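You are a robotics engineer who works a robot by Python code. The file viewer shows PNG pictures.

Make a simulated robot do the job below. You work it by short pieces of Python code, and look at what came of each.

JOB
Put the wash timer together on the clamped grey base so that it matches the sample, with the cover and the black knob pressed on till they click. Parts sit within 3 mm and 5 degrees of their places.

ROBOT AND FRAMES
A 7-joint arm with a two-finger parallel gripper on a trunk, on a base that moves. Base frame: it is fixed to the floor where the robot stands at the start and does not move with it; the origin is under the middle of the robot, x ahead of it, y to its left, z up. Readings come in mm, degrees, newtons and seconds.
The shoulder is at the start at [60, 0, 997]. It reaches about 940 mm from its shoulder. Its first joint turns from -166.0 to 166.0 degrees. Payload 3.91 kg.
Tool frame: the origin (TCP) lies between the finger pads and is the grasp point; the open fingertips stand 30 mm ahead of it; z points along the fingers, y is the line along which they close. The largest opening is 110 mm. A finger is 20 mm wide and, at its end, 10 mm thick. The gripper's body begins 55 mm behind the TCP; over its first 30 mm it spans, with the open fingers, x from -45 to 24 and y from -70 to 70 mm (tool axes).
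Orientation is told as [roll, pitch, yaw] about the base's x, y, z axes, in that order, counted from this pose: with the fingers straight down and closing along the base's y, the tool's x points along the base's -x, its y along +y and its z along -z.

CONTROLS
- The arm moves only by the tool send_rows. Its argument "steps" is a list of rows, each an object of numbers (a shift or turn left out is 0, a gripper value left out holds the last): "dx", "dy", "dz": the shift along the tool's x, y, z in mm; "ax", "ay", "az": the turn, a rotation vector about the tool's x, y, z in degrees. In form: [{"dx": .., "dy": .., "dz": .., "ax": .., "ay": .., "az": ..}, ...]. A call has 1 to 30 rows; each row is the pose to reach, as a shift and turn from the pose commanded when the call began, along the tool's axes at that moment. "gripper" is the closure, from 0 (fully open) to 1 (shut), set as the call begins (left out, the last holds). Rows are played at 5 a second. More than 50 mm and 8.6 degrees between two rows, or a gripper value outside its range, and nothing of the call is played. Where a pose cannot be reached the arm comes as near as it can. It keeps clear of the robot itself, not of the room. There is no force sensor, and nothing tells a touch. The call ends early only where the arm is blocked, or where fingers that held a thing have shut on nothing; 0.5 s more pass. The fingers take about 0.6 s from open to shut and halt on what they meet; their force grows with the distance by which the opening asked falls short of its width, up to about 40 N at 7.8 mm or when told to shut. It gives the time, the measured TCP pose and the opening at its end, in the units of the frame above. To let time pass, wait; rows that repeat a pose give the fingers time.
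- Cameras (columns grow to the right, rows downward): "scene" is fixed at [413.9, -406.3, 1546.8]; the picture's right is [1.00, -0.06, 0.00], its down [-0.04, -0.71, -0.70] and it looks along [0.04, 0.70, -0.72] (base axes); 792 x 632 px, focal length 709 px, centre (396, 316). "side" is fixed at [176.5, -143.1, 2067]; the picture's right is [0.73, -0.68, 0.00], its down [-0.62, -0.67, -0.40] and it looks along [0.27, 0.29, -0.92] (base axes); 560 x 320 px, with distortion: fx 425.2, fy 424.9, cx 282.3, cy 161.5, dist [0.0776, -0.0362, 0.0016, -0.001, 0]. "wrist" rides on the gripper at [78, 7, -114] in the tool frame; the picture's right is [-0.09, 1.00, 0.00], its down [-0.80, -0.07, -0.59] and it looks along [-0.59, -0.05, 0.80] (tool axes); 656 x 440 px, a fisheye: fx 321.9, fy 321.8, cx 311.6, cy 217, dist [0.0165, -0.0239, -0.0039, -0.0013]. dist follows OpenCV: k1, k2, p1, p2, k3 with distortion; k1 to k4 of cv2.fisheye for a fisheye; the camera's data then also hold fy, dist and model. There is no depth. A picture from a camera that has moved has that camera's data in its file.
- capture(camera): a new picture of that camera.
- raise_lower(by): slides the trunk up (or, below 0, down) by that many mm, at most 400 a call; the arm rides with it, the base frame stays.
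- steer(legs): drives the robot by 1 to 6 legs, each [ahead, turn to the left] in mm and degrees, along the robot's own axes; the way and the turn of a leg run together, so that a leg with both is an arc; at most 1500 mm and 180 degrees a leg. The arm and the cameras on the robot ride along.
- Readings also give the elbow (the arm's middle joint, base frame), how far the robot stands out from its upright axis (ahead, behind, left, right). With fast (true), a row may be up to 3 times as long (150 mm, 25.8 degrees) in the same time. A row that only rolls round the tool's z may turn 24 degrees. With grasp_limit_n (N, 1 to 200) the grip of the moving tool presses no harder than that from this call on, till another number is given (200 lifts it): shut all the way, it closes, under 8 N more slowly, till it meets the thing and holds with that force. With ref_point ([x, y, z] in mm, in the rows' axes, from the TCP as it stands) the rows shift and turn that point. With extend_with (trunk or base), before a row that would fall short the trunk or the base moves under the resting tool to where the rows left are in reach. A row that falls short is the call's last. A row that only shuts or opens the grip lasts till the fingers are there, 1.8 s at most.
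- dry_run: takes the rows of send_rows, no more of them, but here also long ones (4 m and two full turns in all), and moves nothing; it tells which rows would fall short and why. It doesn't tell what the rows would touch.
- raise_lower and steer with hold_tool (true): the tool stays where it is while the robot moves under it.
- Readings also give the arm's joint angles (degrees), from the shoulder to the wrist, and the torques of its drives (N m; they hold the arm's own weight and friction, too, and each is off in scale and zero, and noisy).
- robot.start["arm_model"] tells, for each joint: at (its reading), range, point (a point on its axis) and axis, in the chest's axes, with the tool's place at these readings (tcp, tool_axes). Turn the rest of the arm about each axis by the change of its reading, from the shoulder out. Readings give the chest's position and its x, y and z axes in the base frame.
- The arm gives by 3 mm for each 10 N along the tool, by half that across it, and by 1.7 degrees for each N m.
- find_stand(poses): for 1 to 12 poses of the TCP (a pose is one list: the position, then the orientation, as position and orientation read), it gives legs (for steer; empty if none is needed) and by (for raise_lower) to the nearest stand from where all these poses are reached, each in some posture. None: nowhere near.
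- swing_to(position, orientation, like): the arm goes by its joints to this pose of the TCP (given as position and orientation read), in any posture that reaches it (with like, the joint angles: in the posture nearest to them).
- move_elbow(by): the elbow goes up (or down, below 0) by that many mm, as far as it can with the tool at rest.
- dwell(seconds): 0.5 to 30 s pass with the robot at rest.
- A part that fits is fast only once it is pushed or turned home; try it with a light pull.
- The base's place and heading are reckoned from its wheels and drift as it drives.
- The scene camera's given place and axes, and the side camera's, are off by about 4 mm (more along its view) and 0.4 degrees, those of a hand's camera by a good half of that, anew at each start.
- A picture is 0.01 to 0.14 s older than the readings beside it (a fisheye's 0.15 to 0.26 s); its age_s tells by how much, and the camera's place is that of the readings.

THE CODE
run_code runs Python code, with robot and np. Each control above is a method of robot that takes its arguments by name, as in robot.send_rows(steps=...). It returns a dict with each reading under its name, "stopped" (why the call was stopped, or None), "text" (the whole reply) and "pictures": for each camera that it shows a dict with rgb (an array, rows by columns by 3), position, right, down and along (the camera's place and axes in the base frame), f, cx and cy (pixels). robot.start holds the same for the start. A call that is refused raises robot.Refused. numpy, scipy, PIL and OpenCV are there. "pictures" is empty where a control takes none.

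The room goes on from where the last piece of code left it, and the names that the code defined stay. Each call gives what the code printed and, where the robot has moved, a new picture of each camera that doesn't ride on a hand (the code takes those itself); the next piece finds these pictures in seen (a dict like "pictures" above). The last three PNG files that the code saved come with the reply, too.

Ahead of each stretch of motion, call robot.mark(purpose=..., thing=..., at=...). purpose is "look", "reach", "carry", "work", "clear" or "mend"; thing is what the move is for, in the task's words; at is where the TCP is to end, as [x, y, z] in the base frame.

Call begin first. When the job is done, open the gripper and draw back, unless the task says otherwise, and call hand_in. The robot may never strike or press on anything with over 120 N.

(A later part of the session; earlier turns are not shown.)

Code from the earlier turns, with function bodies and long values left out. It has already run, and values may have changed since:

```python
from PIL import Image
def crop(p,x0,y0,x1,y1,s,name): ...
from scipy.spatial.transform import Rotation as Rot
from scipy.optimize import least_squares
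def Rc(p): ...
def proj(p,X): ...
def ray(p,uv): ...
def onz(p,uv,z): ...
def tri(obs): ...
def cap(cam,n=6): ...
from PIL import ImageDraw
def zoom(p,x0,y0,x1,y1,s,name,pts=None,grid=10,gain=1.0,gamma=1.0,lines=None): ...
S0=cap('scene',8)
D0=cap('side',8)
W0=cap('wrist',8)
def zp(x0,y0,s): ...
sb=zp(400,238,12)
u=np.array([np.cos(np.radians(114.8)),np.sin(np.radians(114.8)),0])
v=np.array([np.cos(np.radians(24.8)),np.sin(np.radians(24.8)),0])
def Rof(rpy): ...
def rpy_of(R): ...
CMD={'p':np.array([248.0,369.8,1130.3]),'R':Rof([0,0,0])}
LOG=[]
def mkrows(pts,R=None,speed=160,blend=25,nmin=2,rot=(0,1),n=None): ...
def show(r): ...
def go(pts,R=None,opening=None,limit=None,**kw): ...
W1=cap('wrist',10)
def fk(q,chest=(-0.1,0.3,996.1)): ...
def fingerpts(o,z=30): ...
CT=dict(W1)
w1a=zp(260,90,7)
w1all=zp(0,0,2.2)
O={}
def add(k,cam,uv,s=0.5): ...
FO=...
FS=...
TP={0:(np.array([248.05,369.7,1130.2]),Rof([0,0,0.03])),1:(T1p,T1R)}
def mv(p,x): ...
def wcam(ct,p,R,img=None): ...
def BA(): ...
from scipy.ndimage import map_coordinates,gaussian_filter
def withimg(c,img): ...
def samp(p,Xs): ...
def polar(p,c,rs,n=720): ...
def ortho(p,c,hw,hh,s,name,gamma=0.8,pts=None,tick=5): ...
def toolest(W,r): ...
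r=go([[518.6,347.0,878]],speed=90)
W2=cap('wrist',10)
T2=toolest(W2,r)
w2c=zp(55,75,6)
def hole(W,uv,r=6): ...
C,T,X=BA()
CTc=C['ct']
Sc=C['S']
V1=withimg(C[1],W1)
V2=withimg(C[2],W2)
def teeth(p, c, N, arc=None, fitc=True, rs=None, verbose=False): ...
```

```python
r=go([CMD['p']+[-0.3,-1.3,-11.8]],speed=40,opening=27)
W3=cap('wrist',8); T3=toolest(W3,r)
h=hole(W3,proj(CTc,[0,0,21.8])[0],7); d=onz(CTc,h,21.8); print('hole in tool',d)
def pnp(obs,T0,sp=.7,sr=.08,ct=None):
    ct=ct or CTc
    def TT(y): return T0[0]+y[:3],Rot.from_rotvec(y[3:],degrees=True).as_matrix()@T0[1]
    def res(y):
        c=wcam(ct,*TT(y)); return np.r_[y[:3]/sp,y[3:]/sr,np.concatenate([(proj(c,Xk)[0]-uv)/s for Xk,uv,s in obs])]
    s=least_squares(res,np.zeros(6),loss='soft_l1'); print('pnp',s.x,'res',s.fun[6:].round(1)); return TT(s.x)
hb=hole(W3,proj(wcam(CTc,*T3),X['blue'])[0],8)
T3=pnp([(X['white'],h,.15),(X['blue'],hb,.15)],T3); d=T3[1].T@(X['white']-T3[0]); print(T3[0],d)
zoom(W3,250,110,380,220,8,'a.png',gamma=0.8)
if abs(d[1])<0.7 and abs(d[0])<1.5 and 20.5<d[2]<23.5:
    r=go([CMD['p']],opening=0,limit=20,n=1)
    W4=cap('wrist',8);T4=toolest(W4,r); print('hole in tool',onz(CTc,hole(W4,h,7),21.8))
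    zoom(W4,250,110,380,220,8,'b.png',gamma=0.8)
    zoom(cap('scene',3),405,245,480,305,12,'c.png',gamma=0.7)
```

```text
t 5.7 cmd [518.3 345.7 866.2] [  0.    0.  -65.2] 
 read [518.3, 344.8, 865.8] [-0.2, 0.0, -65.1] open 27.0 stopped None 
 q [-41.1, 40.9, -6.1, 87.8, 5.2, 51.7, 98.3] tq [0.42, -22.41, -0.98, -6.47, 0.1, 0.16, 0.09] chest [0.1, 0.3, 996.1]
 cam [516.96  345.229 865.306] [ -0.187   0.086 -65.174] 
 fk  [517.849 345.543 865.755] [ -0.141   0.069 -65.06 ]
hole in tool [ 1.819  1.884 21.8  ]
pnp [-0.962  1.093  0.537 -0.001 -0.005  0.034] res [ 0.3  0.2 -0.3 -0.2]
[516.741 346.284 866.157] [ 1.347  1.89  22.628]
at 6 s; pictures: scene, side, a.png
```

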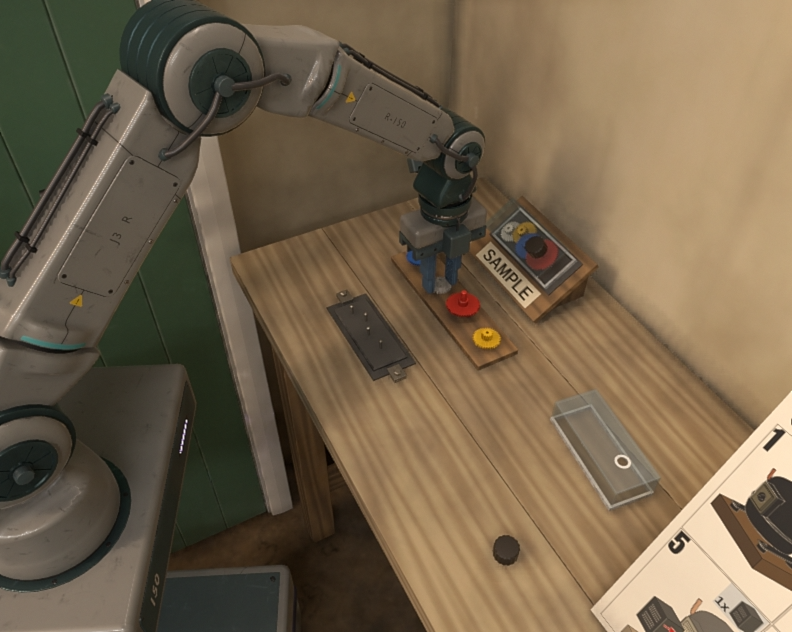

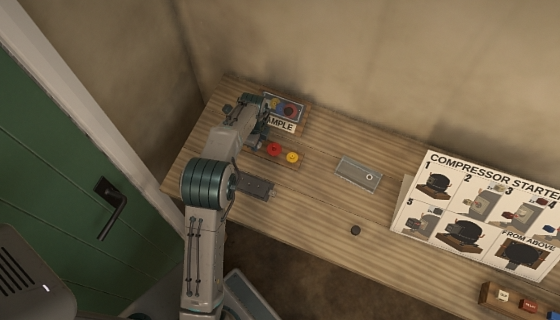

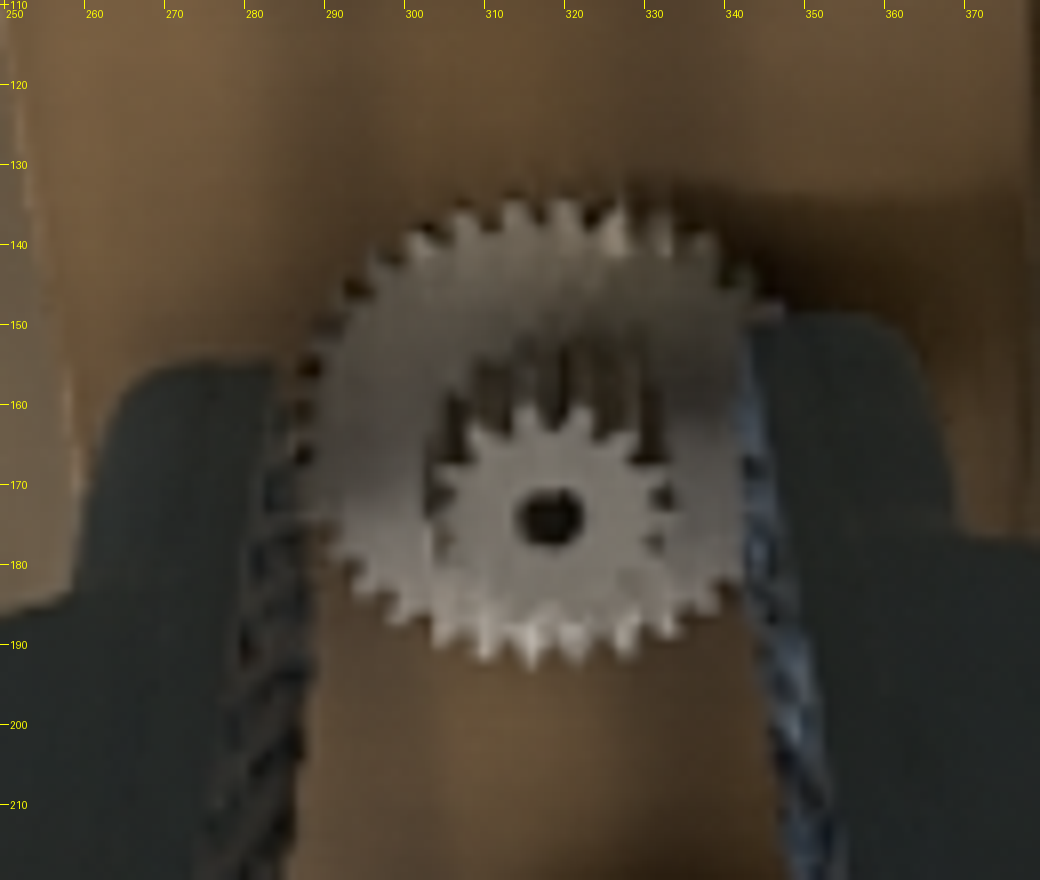

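```python
r=go([CMD['p']+[0.9,1.8,-0.5]],n=2,opening=22)
W3=cap('wrist',8); T3=toolest(W3,r)
h=hole(W3,proj(CTc,[0,0,21.8])[0],7)
hb=hole(W3,proj(wcam(CTc,*T3),X['blue'])[0],8)
T3=pnp([(X['white'],h,.15),(X['blue'],hb,.15)],T3); d=T3[1].T@(X['white']-T3[0]); print(T3[0],d)
zoom(W3,250,110,380,220,8,'a.png',gamma=0.8)
if abs(d[1])<1.0 and abs(d[0])<2 and 20.5<d[2]<23.5:
    r=go([CMD['p']],opening=0,limit=20,n=1)
    W4=cap('wrist',8);T4=toolest(W4,r); print('hole in tool',onz(CTc,hole(W4,h,7),d[2]))
    zoom(W4,250,110,380,220,8,'b.png',gamma=0.8)
    zoom(cap('scene',3),405,245,480,305,12,'c.png',gamma=0.7)
```

```text
t 6.2 cmd [519.2 347.5 865.7] [  0.    0.  -65.2] 
 read [519.5, 346.4, 865.8] [-0.2, 0.0, -65.1] open 22.4 stopped None 
 q [-41.1, 41.2, -6.1, 87.2, 5.2, 52.0, 98.4] tq [-0.11, -21.61, -1.19, -6.66, 0.09, 0.16, 0.13] chest [-0.1, 0.4, 996.1]
 cam [518.789 345.949 865.022] [ -0.174   0.073 -65.101] 
 fk  [519.41  347.223 865.862] [ -0.14    0.062 -65.118]
pnp [-1.058 -0.515 -1.281  0.009 -0.002  0.076] res [ 0.5 -0.3 -0.5  0.2]
[518.175 346.009 864.28 ] [ 2.2    0.699 20.756]
at 6 s; pictures: scene, side, a.png
```

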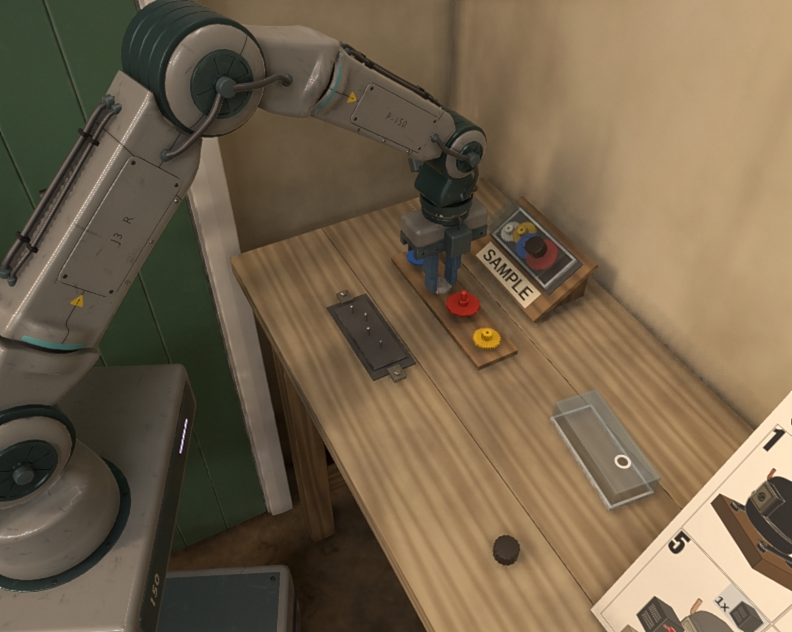

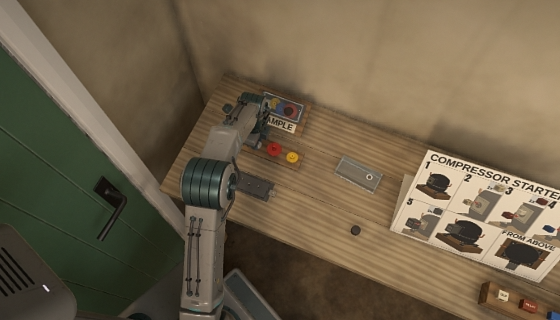

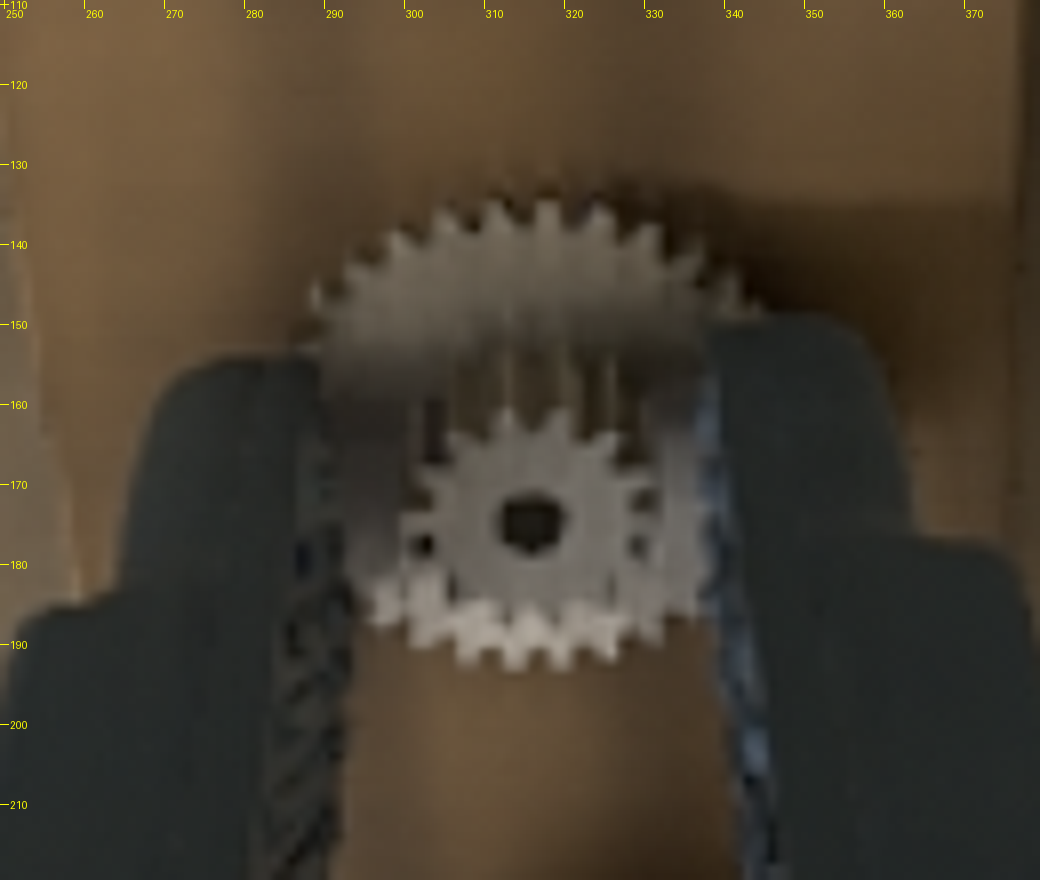

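```python
r=go([CMD['p']],opening=0,limit=20,n=1)
W4=cap('wrist',8);T4=toolest(W4,r); print('hole in tool',onz(CTc,hole(W4,h,7),21.5))
zoom(W4,250,110,380,220,8,'b.png',gamma=0.8)
zoom(W4,240,0,370,120,6,'a.png',gamma=0.8)
zoom(cap('scene',3),405,245,480,305,12,'c.png',gamma=0.7)
```

```text
t 7.2 cmd [519.2 347.5 865.7] [  0.    0.  -65.2] 
 read [519.6, 346.9, 865.6] [-0.2, 0.0, -65.1] open 12.0 stopped None 
 q [-41.2, 41.3, -6.1, 87.1, 5.2, 52.1, 98.4] tq [0.04, -21.73, -0.78, -6.3, 0.13, 0.1, 0.06] chest [-0.0, 0.3, 996.1]
 cam [518.92 346.32 864.89] [ -0.235   0.029 -65.097] 
 fk  [518.96  348.014 865.379] [ -0.237   0.039 -65.011]
hole in tool [ 0.816 -0.236 21.5  ]
at 7 s; pictures: scene, side, b.png, a.png, c.png
```

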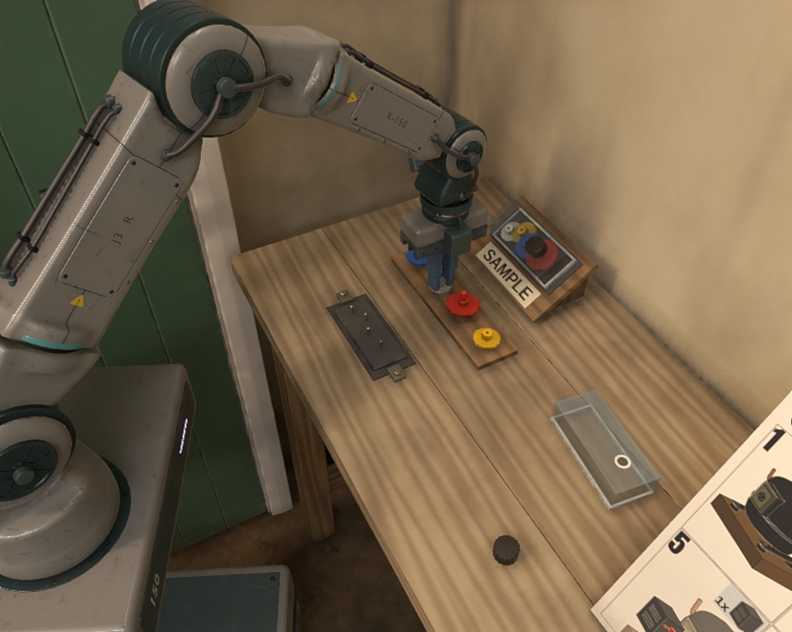

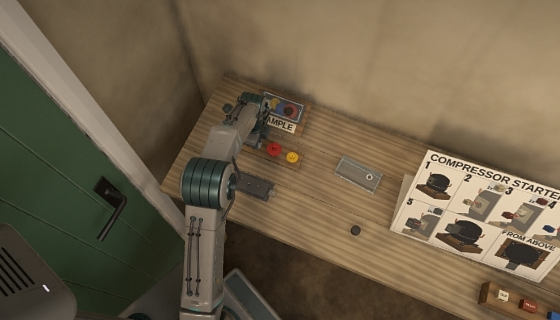

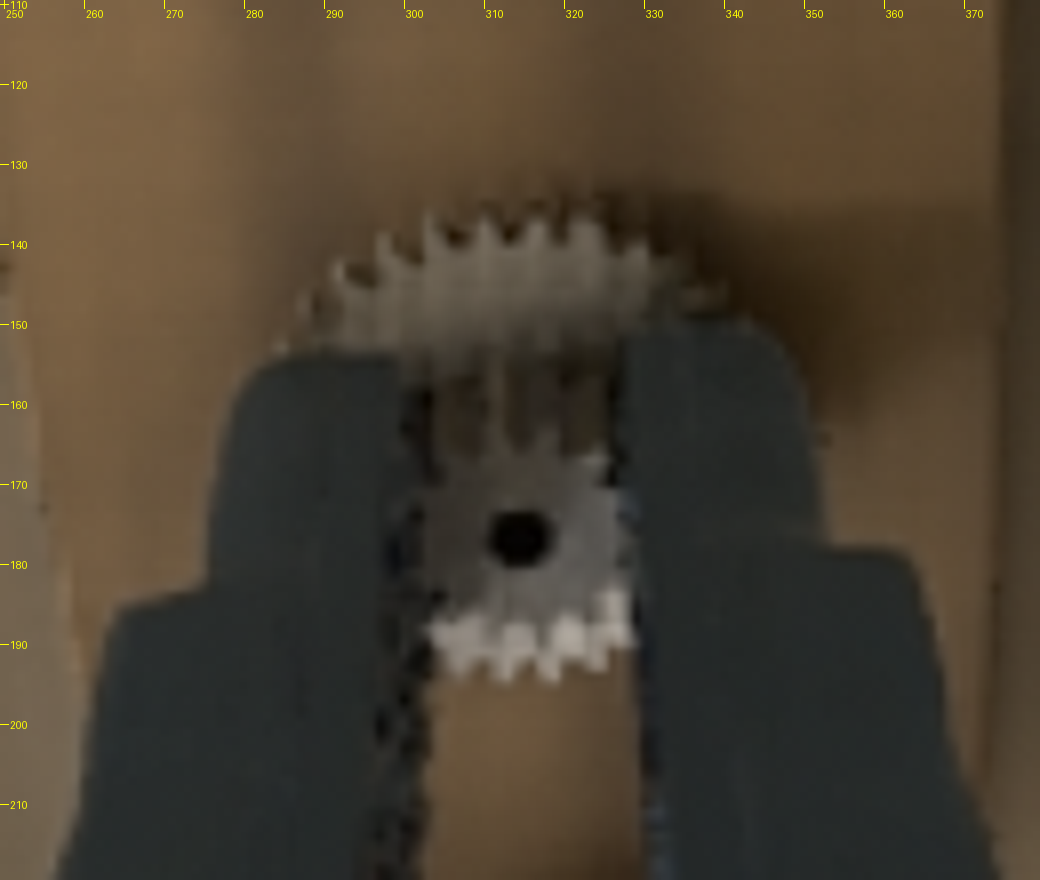

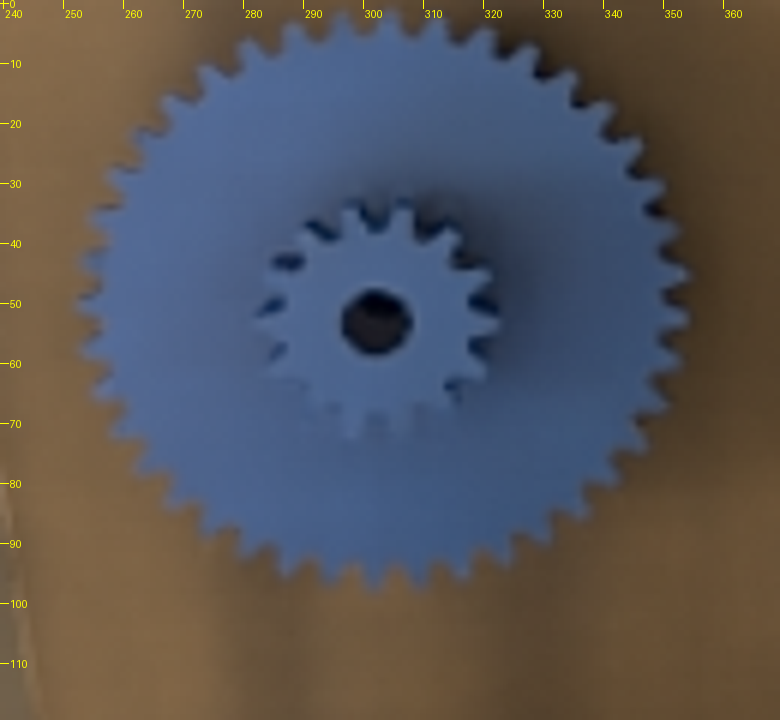

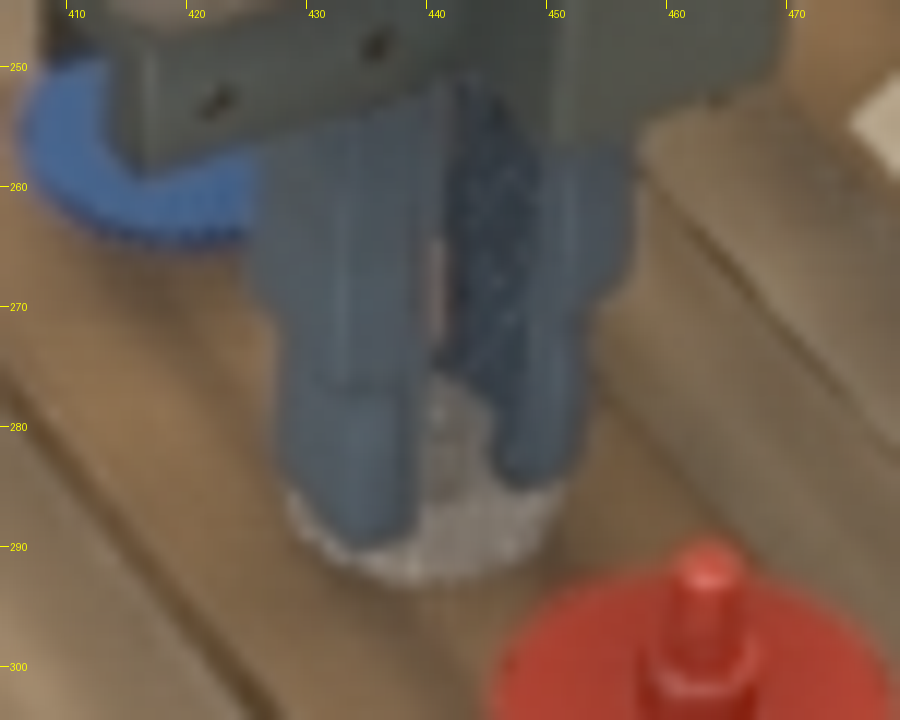

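```python
def P3(a,b,z): return a*u+b*v+np.array([0,0,z])
robot.mark(purpose='carry',thing='white gear',at=[389,302.5,861.5])
r=go([CMD['p']+[-0.3,0,32],P3(110,522,893)],blend=14,speed=130)
W5=cap('wrist',10);T5=toolest(W5,r); print('hole in tool',onz(CTc,hole(W5,h,7),21.5))
V5=wcam(CTc,*T5,W5)
zoom(V5,0,0,656,300,2.2,'a.png',grid=50,gamma=0.8,pts=proj(V5,list(X.values())))
zoom(V5,175,60,350,260,6,'b.png',gamma=0.8)
S5=cap('scene',4)
zoom(S5,355,240,465,320,10,'c.png',gamma=0.7)
```

```text
t 9.0 cmd [427.72 318.81 893.  ] [  0.    0.  -65.2] 
 read [428.1, 316.9, 894.8] [-0.1, 0.0, -65.0] open 12.0 stopped None 
 q [-45.9, 27.7, -6.6, 106.4, 4.3, 46.2, 102.1] tq [0.88, -17.33, -0.64, -5.85, 0.15, 0.16, 0.05] chest [-0.3, 0.2, 996.1]
 cam [429.48  317.575 894.381] [ -0.19    0.105 -65.143] 
 fk  [428.926 317.882 894.823] [ -0.073   0.028 -65.037]
hole in tool [ 0.852 -0.176 21.5  ]
at 9 s; pictures: scene, side, a.png, b.png, c.png
```

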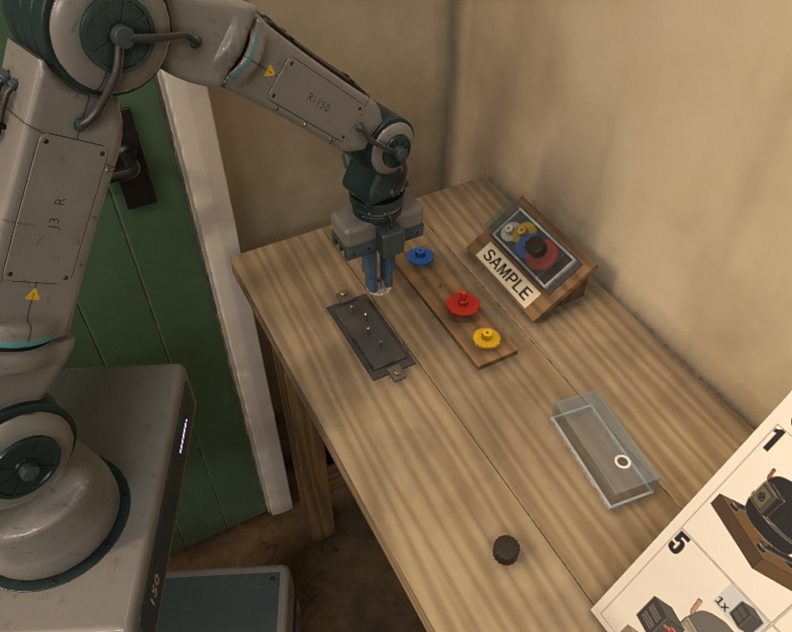

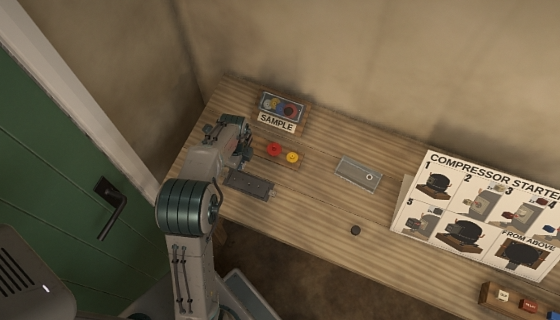

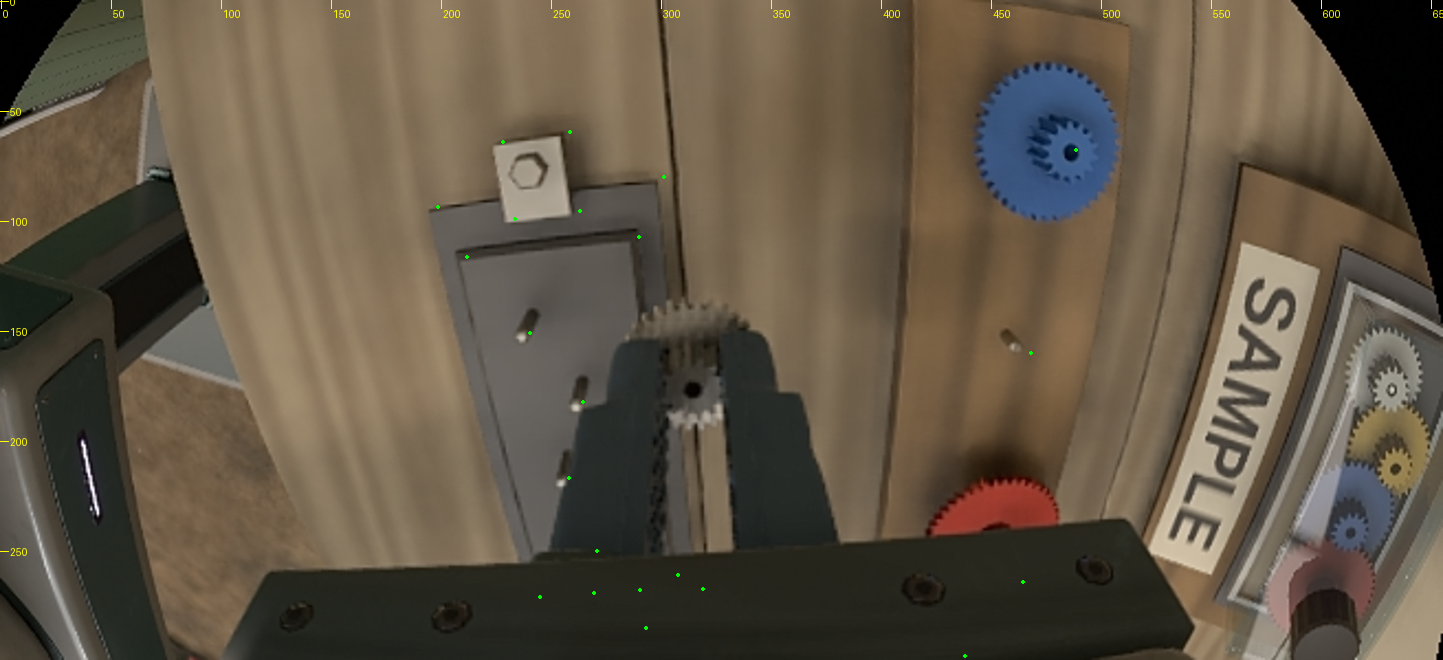

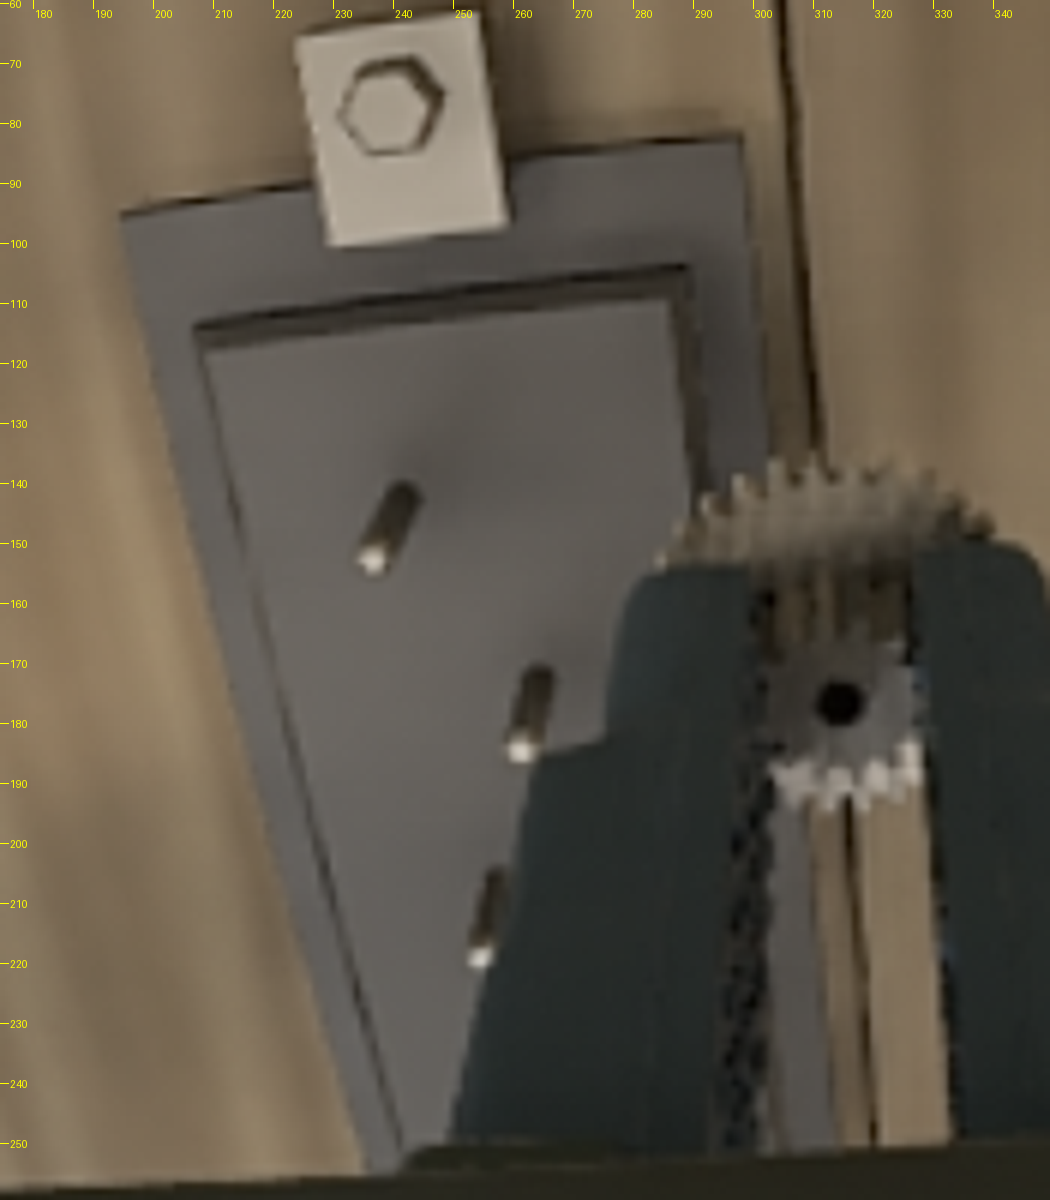

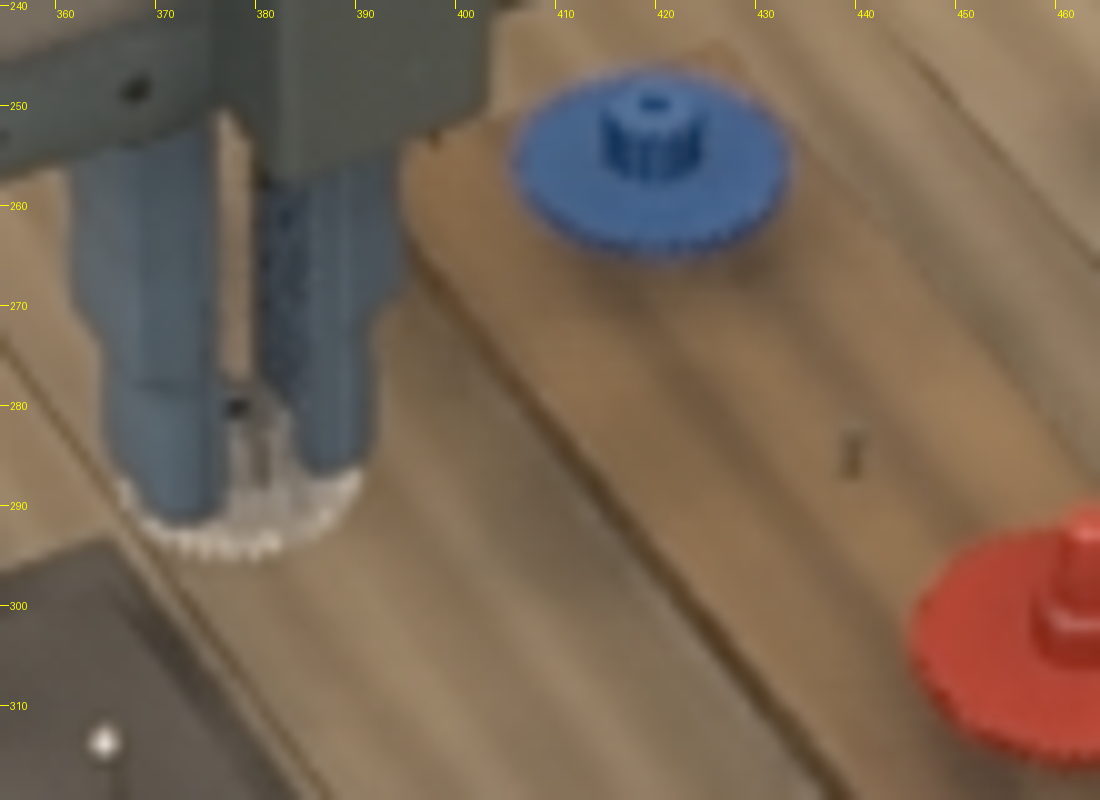

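```python
c=robot.capture(camera='wrist'); print(c['text'],c['taken'])
W5b=cap('wrist',10); print(W5b['position'],W5['position'],W5b['age_s'],W5['std'],W5b['std'])
print(hole(W5,(486,69),6),hole(W5b,(486,69),6))
print(np.abs(W5b['f32']-W5['f32']).mean())
zoom({'f32':128+3*(W5b['f32']-W5['f32'])},0,0,656,300,2,'a.png',grid=50)
```

```text
taken 
[ 403.3  391.4 1008.8] [ 403.3  391.4 1008.8] 0.167 2.7340765721928917 3.4077347833893947
[486.423  68.977] [486.425  68.976]
0.6272377355875831
at 9 s; pictures: a.png
```

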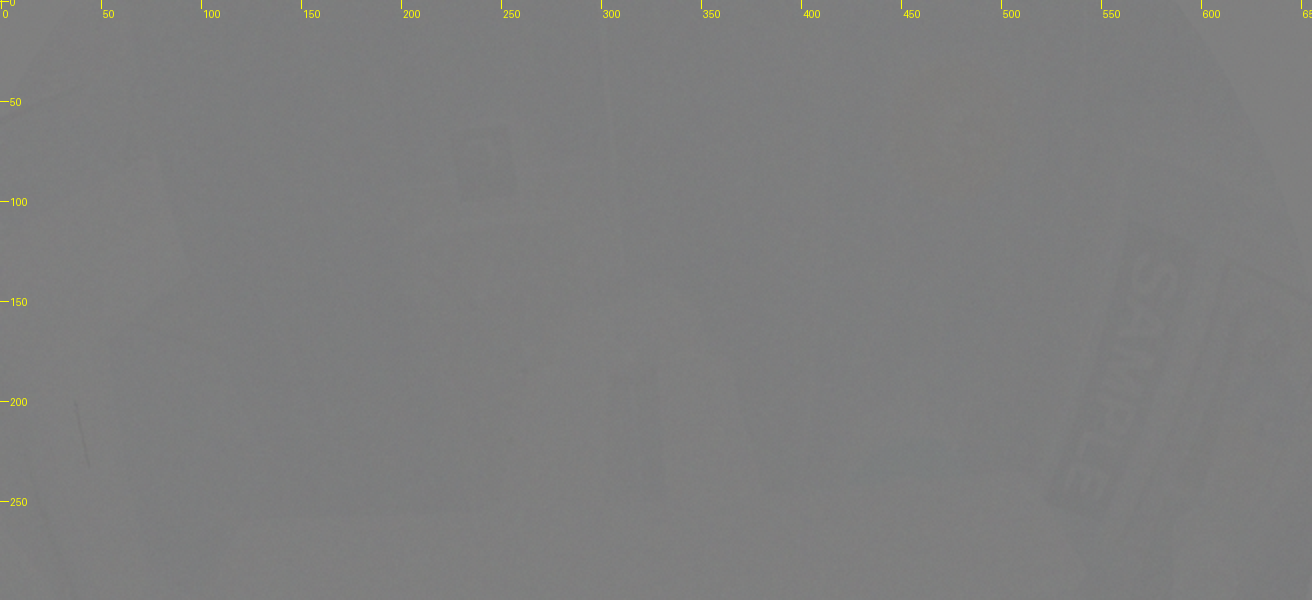

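```python
w5b=zp(175,60,6)
for k,xy in dict(p1=(372,560),p2=(520,750),p3=(479,957),bNW=(119,216),bNE=(742,136),uNW=(206,353),uNE=(667,299),n1=(295,38),n2=(478,10),n3=(510,225),n4=(327,246)).items(): add(k,5,w5b(*xy),.4)
add('blue',5,hole(W5,(486,69),6),.15); TP[5]=T5
C,T,X=BA(); CTc=C['ct']; Sc=C['S']; Dc=C['D']
print('gear hole scene',zp(355,240,10)(236,406),proj(Sc,T[5][0]+T[5][1]@onz(CTc,hole(W5,h,7),21.5)))
for k in O:
    print(k,[(c,(proj(C[c],X[k])[0]-uv).round(1).tolist()) for c,uv,s in O[k]])
```

```text
rms 0.6529201521022407
[[-2.237  4.581 -3.585 -0.117 -0.036  0.046]
 [-0.43  -1.07   0.185 -0.185  0.084 -0.014]
 [-1.506 -2.018  0.315  0.065  0.066 -0.28 ]] 0.8053560840315062 
 sd [0.468 0.387 0.634 0.134 0.112 0.128]
[[-0.083  0.093  0.231  0.003  0.006 -0.007]
 [-0.314 -0.385  1.43  -0.011  0.024  0.024]
 [-0.018 -0.259 -0.366  0.009 -0.012 -0.02 ]
 [ 1.48   1.139 -0.385  0.    -0.008  0.024]]
[-0.218 -0.229 -0.329  0.616 -0.048  0.323 -0.728  1.355  0.187 -0.609
 -0.319 -1.071 -0.325  0.089  0.741 -0.245 -0.037 -0.644  0.666  0.266
  0.851 -0.397  0.218  0.223 -0.333  0.79 ]
p1 [388.3 302.6 841.4] uv 111.8 479.4 [0.5 0.6 0.8]
p2 [407.7 286.8 841.4] uv 89.4 490.4 [0.5 0.6 0.8]
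p3 [410.3 259.9 841.2] uv 63.8 481.5 [0.5 0.6 0.8]
p4 [426.2 234.9 841.3] uv 34.5 485.4 [0.6 0.7 0.9]
bNW [351.4 322.1 821.4] uv 145.0 454.1 [0.6 0.6 0.9]
bNE [409.1 348.6 820.7] uv 144.8 517.6 [0.5 0.5 0.9]
bSE [472.5 211.4 821.1] uv -6.3 517.6 [0.6 0.8 1.1]
bSW [414.9 184.5 821.2] uv -6.5 454.0 [0.7 0.8 1. ]
blue [492.8 402.3 854. ] uv 158.5 616.1 [0.4 0.5 0.8]
white [517.6 348.  844.3] uv 98.8 615.8 [0.4 0.5 0.9]
red [543.4 291.7 871.3] uv 36.9 615.6 [0.7 0.8 1.1]
yellow [569.3 235.5 849.2] uv -25.0 615.6 [1.1 2.7 3.4]
ring [691.8  24.  855. ] uv -268.4 638.0 [2.2 2.6 4.8]
knob [548.3 -59.8 833.5] uv -284.3 472.7 [1.5 2.  4.8]
c1 [632.9 111.4 822.5] uv -164.4 621.2 [1.8 3.1 4.8]
c2 [672.5 -17.5 825. ] uv -298.0 603.2 [2.4 2.7 5.7]
uNW [364.5 312.  826.2] uv 130.3 461.8 [0.6 0.6 0.9]
uNE [407.7 332.  826.5] uv 130.4 509.3 [0.5 0.5 0.9]
uSE [459.4 219.6 825.6] uv 6.6 509.1 [0.7 0.8 1. ]
n1 [365.6 345.9 825.7] uv 160.6 477.0 [0.6 0.6 0.9]
n2 [381.7 353.4 825.5] uv 160.7 494.7 [0.5 0.5 0.9]
n3 [390.8 333.8 825.7] uv 139.1 494.8 [0.5 0.5 0.9]
n4 [374.3 326.3 825.7] uv 139.2 476.7 [0.6 0.6 0.9]
s1 [433.1 200.2 826.3] uv 0.0 477.2 [0.6 0.8 1. ]
s2 [448.9 207.2 825.8] uv -0.2 494.4 [0.6 0.8 1. ]
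s3 [457.9 186.8 825. ] uv -22.5 494.0 [0.6 0.9 1.1]
gear hole scene (378.1, 280.1) [[379.726 280.218]]
p1 [('S', [0.0, 0.0]), ('D', [0.1, -0.1]), (0, [-0.1, 0.1]), (1, [-0.3, 0.0]), (2, [0.1, -0.2]), (5, [-0.0, 0.0])]
p2 [('S', [0.2, -0.1]), ('D', [0.1, -0.1]), (0, [-0.2, 0.1]), (1, [-0.2, -0.0]), (2, [0.2, -0.1]), (5, [-0.1, -0.0])]
p3 [('S', [-0.1, -0.1]), ('D', [0.3, 0.1]), (0, [-0.2, 0.0]), (1, [-0.2, 0.0]), (2, [0.0, -0.0]), (5, [0.1, -0.1])]
p4 [('S', [-0.1, -0.1]), ('D', [0.1, 0.2]), (0, [-0.2, 0.2]), (1, [0.0, -0.1])]
bNW [('S', [0.0, -0.0]), ('D', [-0.0, 0.2]), (0, [-0.1, -0.0]), (1, [-0.5, 0.3]), (2, [0.0, -0.2]), (5, [0.2, -0.0])]
bNE [('S', [0.2, 0.1]), ('D', [-0.4, 0.1]), (0, [0.0, 0.3]), (1, [-0.1, 0.1]), (2, [0.2, 0.1]), (5, [-0.1, -0.2])]
bSE [('S', [-0.1, -0.3]), ('D', [0.0, 0.0]), (0, [-0.4, -0.4]), (1, [0.3, 0.0])]
bSW [('S', [-0.1, -0.1]), ('D', [0.0, 0.2]), (1, [0.1, 0.0])]
blue [('S', [0.0, 0.0]), ('D', [0.1, -0.0]), (0, [0.2, 0.3]), (1, [-0.0, -0.0]), (2, [0.0, 0.0]), (5, [0.0, -0.1])]
white [('S', [-0.0, -0.0]), ('D', [-0.1, -0.4]), (0, [-0.1, -0.1]), (1, [0.0, 0.0]), (2, [-0.0, -0.0])]
red [('S', [-0.1, 0.2]), ('D', [-0.1, -1.1]), (1, [-0.0, 0.1])]
yellow [('S', [-0.0, 0.0]), ('D', [0.0, -0.0])]
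ring [('S', [0.1, -0.0]), ('D', [-0.2, 0.2])]
knob [('S', [0.0, -0.0]), ('D', [-0.1, 0.1])]
c1 [('S', [0.1, -0.1]), ('D', [-0.3, 0.4])]
c2 [('S', [-0.1, 0.0]), ('D', [0.3, -0.4])]
uNW [(1, [-0.1, -0.1]), ('S', [0.4, 0.2]), (0, [-0.0, 0.9]), (2, [0.2, 0.0]), (5, [-0.2, -0.1])]
uNE [(1, [-0.1, 0.0]), ('S', [-0.1, 0.3]), (0, [0.0, 0.0]), (2, [-0.1, 0.1]), (5, [0.2, -0.1])]
uSE [(1, [0.3, 0.1]), ('S', [-0.7, -0.0])]
n1 [(1, [-0.1, 0.2]), ('S', [-0.0, -0.1]), (0, [1.6, -1.3]), (2, [0.0, -0.0]), (5, [0.1, 0.1])]
n2 [(1, [0.1, 0.1]), ('S', [0.0, -0.0]), (0, [1.3, -1.0]), (2, [-0.2, 0.1]), (5, [0.1, 0.1])]
n3 [(1, [0.1, -0.0]), ('S', [0.2, -0.0]), (0, [0.1, 0.1]), (2, [-0.0, -0.3]), (5, [-0.1, 0.2])]
n4 [(1, [-0.2, -0.2]), ('S', [-0.2, 0.1]), (0, [-0.2, -0.3]), (2, [-0.3, -0.3]), (5, [0.5, 0.4])]
s1 [(1, [-0.1, -0.0]), ('S', [0.1, 0.0])]
s2 [(1, [0.2, 0.1]), ('S', [-0.3, -0.0])]
s3 [(1, [0.1, 0.0]), ('S', [-0.2, -0.0])]
at 9 s; pictures: none, as the robot has not moved
```

```python
import time
for i in range(6):
    c=robot.capture(camera='wrist'); q=c['pictures']['wrist']; q['f32']=q['rgb'].astype(float)
    s=robot.capture(camera='scene')['pictures']['scene']; s['f32']=s['rgb'].astype(float)
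    print(q['age_s'],hole(q,(486,69),6),q['position'],s['age_s'],hole(s,(378,280),3))
    time.sleep(0.3)
print(LOG[-1][2]['text'])
for l in LOG: print(l[2]['robot x, y, heading'],l[2]['chest position'],l[2]['chest axes'])
```

```text
0.167 [486.423  68.977] [ 403.3  391.4 1008.8] 0.041 [378.004 280.325]
0.167 [486.417  68.974] [ 403.3  391.4 1008.8] 0.041 [377.975 280.306]
0.167 [486.425  68.972] [ 403.3  391.4 1008.8] 0.041 [377.955 280.287]
0.167 [486.422  68.983] [ 403.3  391.4 1008.8] 0.041 [378.165 280.217]
0.167 [486.424  68.979] [ 403.3  391.4 1008.8] 0.041 [378.067 280.123]
0.167 [486.429  68.968] [ 403.3  391.4 1008.8] 0.041 [378.173 280.169]
t: 9.0
position: [428.1, 316.9, 894.8]
orientation: [-0.1, 0.0, -65.0]
opening: 12.0
joint angles: [-45.9, 27.7, -6.6, 106.4, 4.3, 46.2, 102.1]
joint torques: [0.88, -17.33, -0.64, -5.85, 0.15, 0.16, 0.05]
elbow: [207.8, 148.4, 1315.6]
joints allow a turn about the tool's z of: [120.0, -330.0]
trunk travel left (down, up): [-442.0, 168.0]
robot x, y, heading: [1.1, 1.5, -0.3]
stands out: [490.0, 250.0, 417.0, 258.0]
chest position: [-0.3, 0.2, 996.1]
chest axes: [[1.0, 0.0, 0.0002], [0.0, 1.0, 0.0], [-0.0002, 0.0, 1.0]]
[1.1, 1.5, -0.3] [-0.1, 0.4, 996.1] [[1.0, 0.0, 0.0], [0.0, 1.0, -0.0003], [0.0, 0.0003, 1.0]]
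[1.1, 1.5, -0.3] [-0.1, 0.3, 996.1] [[1.0, 0.0, 0.0], [0.0, 1.0, -0.0002], [0.0, 0.0002, 1.0]]
[1.1, 1.5, -0.3] [0.1, 0.3, 996.1] [[1.0, 0.0, -0.0002], [0.0, 1.0, -0.0002], [0.0002, 0.0002, 1.0]]
[1.1, 1.5, -0.3] [-0.1, 0.4, 996.1] [[1.0, 0.0, 0.0], [0.0, 1.0, -0.0002], [0.0, 0.0002, 1.0]]
[1.1, 1.5, -0.3] [-0.0, 0.3, 996.1] [[1.0, 0.0, -0.0001], [0.0, 1.0, -0.0002], [0.0001, 0.0002, 1.0]]
[1.1, 1.5, -0.3] [-0.3, 0.2, 996.1] [[1.0, 0.0, 0.0002], [0.0, 1.0, 0.0], [-0.0002, 0.0, 1.0]]
at 9 s; pictures: none, as the robot has not moved
```

```python
O['n1']=[o for o in O['n1'] if o[0]!=0];O['n2']=[o for o in O['n2'] if o[0]!=0]
TS={0:[.35,.35,.35,.05,.05,.05],1:[1.5,1.5,3,.15,.15,.3],2:[.6,.6,2.5,.08,.08,.08],5:[3,3,1,.1,.1,.1]}
TPS={1:TP[1],0:TP[0],5:TP[5]}
def BA(quiet=False):
    names=[k for k in O if len(O[k])>1]; ids=sorted(TP)
    def cams(x):
        C={'S':mv(S0,x[0:6]),'D':mv(D0,x[6:12]),'ct':mv(CT,x[12:18])};T={}
        for j,i in enumerate(ids):
            y=x[19+6*j:25+6*j]; T[i]=(TP[i][0]+y[:3],Rot.from_rotvec(y[3:],degrees=True).as_matrix()@TP[i][1]); C[i]=wcam(C['ct'],*T[i])
        return C,T
    n0=19+6*len(ids)
    C,_=cams(np.zeros(n0)); X0=np.array([tri([(C[c],uv) for c,uv,s in O[k]])[0] for k in names])
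    sig=np.r_[[3,3,3,.3,.3,.3]*2,2,2,2,.2,.2,.2,1.5,np.concatenate([TS.get(i,TS[0]) for i in ids])]
    G={}
    for j,k in enumerate(names):
        for c,uv,s in O[k]: G.setdefault(c,[]).append((j,*uv,s))
    G={c:np.array(g) for c,g in G.items()}
    def res(x):
        C,T=cams(x);X=x[n0:].reshape(-1,3);r=[x[:n0]/sig]
        for c,g in G.items(): r.append(((proj(C[c],X[g[:,0].astype(int)])-g[:,1:3])/g[:,3:]).ravel())
        for i,o,s,fx,uv in FO: r.append((proj(C['ct'],[fx,s*(o/2+x[18]),30])[0]-uv)/0.8)
        for i,o,s,fx,uv in FS: r.append((proj(C['S'],TPS[i][0]+TPS[i][1]@[fx,s*(o/2+x[18]),30])[0]-uv)/0.8)
        return np.concatenate(r)
    s=least_squares(res,np.r_[np.zeros(n0),X0.ravel()],loss='soft_l1')
    sd=np.sqrt(np.diag(np.linalg.inv(s.jac.T@s.jac)))
    print('rms',np.sqrt(np.mean(s.fun**2)));print(s.x[:18].reshape(3,6),s.x[18],'\n sd',sd[12:18]);print(ids,s.x[19:n0].reshape(-1,6))
    X=dict(zip(names,s.x[n0:].reshape(-1,3)))
    for k,e in zip(names,sd[n0:].reshape(-1,3)):
        if not quiet or k in quiet: print(k,X[k].round(1),'uv',round(X[k]@u,1),round(X[k]@v,1),e.round(1))
    return (*cams(s.x),X)
add('white',3,hole(W3,(316,175),7),.15); add('blue',3,hb,.2); TP[3]=(np.array([519.23,346.52,865.56]),Rof([-.17,.05,-65.1])); TS[3]=[.6,.6,.4,.05,.05,.05]
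C,T,X=BA(['p1','p2','p3','p4','white','blue','uNW','uNE']); CTc=C['ct']; Sc=C['S']; Dc=C['D']
zw=(T[3][1].T@(X['white']-T[3][0]))[2]
gh=onz(CTc,hole(W5,h,7),zw); print('gear top in tool',gh)
tgt=X['p1']-CMD['R']@(gh+[0,0,14.5])+[0,0,5]; print(tgt)
r=go([tgt+4*v+[0,0,9],tgt],speed=60,blend=10)
r=robot.dwell(seconds=0.5); show(r)
W6=cap('wrist',10);T6=toolest(W6,r);S6=cap('scene',6)
V6=wcam(CTc,*T6,W6)
zoom(V6,240,55,415,255,6,'b.png',gamma=0.8,pts=proj(V6,list(X.values())))
zoom(S6,320,260,400,340,12,'c.png',gamma=0.7)
```

```text
rms 0.42159870572319735
[[-2.386  3.583 -3.143 -0.129 -0.05   0.015]
 [-0.489 -1.274  0.507 -0.191  0.079 -0.043]
 [-1.569 -2.169  0.742 -0.017  0.018 -0.191]] 0.7332925022550767 
 sd [0.482 0.379 0.667 0.132 0.109 0.124]
[0, 1, 2, 3, 5] [[-0.031 -0.024  0.061 -0.004  0.    -0.004]
 [ 0.307  0.026  2.115  0.022  0.014  0.038]
 [ 0.686  0.116 -0.113  0.007 -0.018 -0.037]
 [-0.608 -0.426 -0.158  0.002 -0.     0.018]
 [ 1.846  1.542 -0.365 -0.009  0.     0.055]]
p1 [388.6 302.6 840.6] uv 111.7 479.7 [0.5 0.6 0.8]
p2 [408.  286.8 840.7] uv 89.2 490.7 [0.5 0.6 0.8]
p3 [410.7 259.8 840.5] uv 63.6 481.8 [0.5 0.6 0.8]
p4 [426.6 234.7 840.7] uv 34.1 485.7 [0.6 0.7 0.9]
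blue [493.6 402.5 853.2] uv 158.3 616.9 [0.5 0.5 0.8]
white [518.4 347.8 843.6] uv 98.3 616.5 [0.5 0.5 0.9]
uNW [364.8 312.1 825.4] uv 130.3 462.1 [0.6 0.6 0.9]
uNE [408.1 332.  825.7] uv 130.2 509.8 [0.5 0.5 0.9]
gear top in tool [ 0.715 -0.205 21.843]
[389.111 302.062 881.961]
t 10.5 cmd [389.111 302.062 881.961] [  0.    0.  -65.2] 
 read [389.7, 302.5, 881.6] [-0.2, 0.0, -65.1] open 12.0 stopped None 
 q [-47.8, 24.4, -6.5, 114.9, 4.2, 41.1, 103.8] tq [0.45, -16.19, -0.56, -5.29, 0.16, 0.15, 0.01] chest [-0.0, 0.3, 996.1]
t 11.0 cmd [389.111 302.062 881.961] [  0.    0.  -65.2] 
 read [389.8, 302.3, 881.7] [-0.2, 0.0, -65.1] open 12.0 stopped None 
 q [-47.8, 24.4, -6.5, 114.9, 4.2, 41.1, 103.8] tq [0.35, -16.61, -0.63, -5.86, 0.07, 0.12, 0.06] chest [-0.1, 0.3, 996.1]
 cam [388.593 300.613 881.365] [ -0.261   0.049 -65.146] 
 fk  [389.92  302.129 881.922] [ -0.202   0.028 -65.106]
at 11 s; pictures: scene, side, b.png, c.png
```

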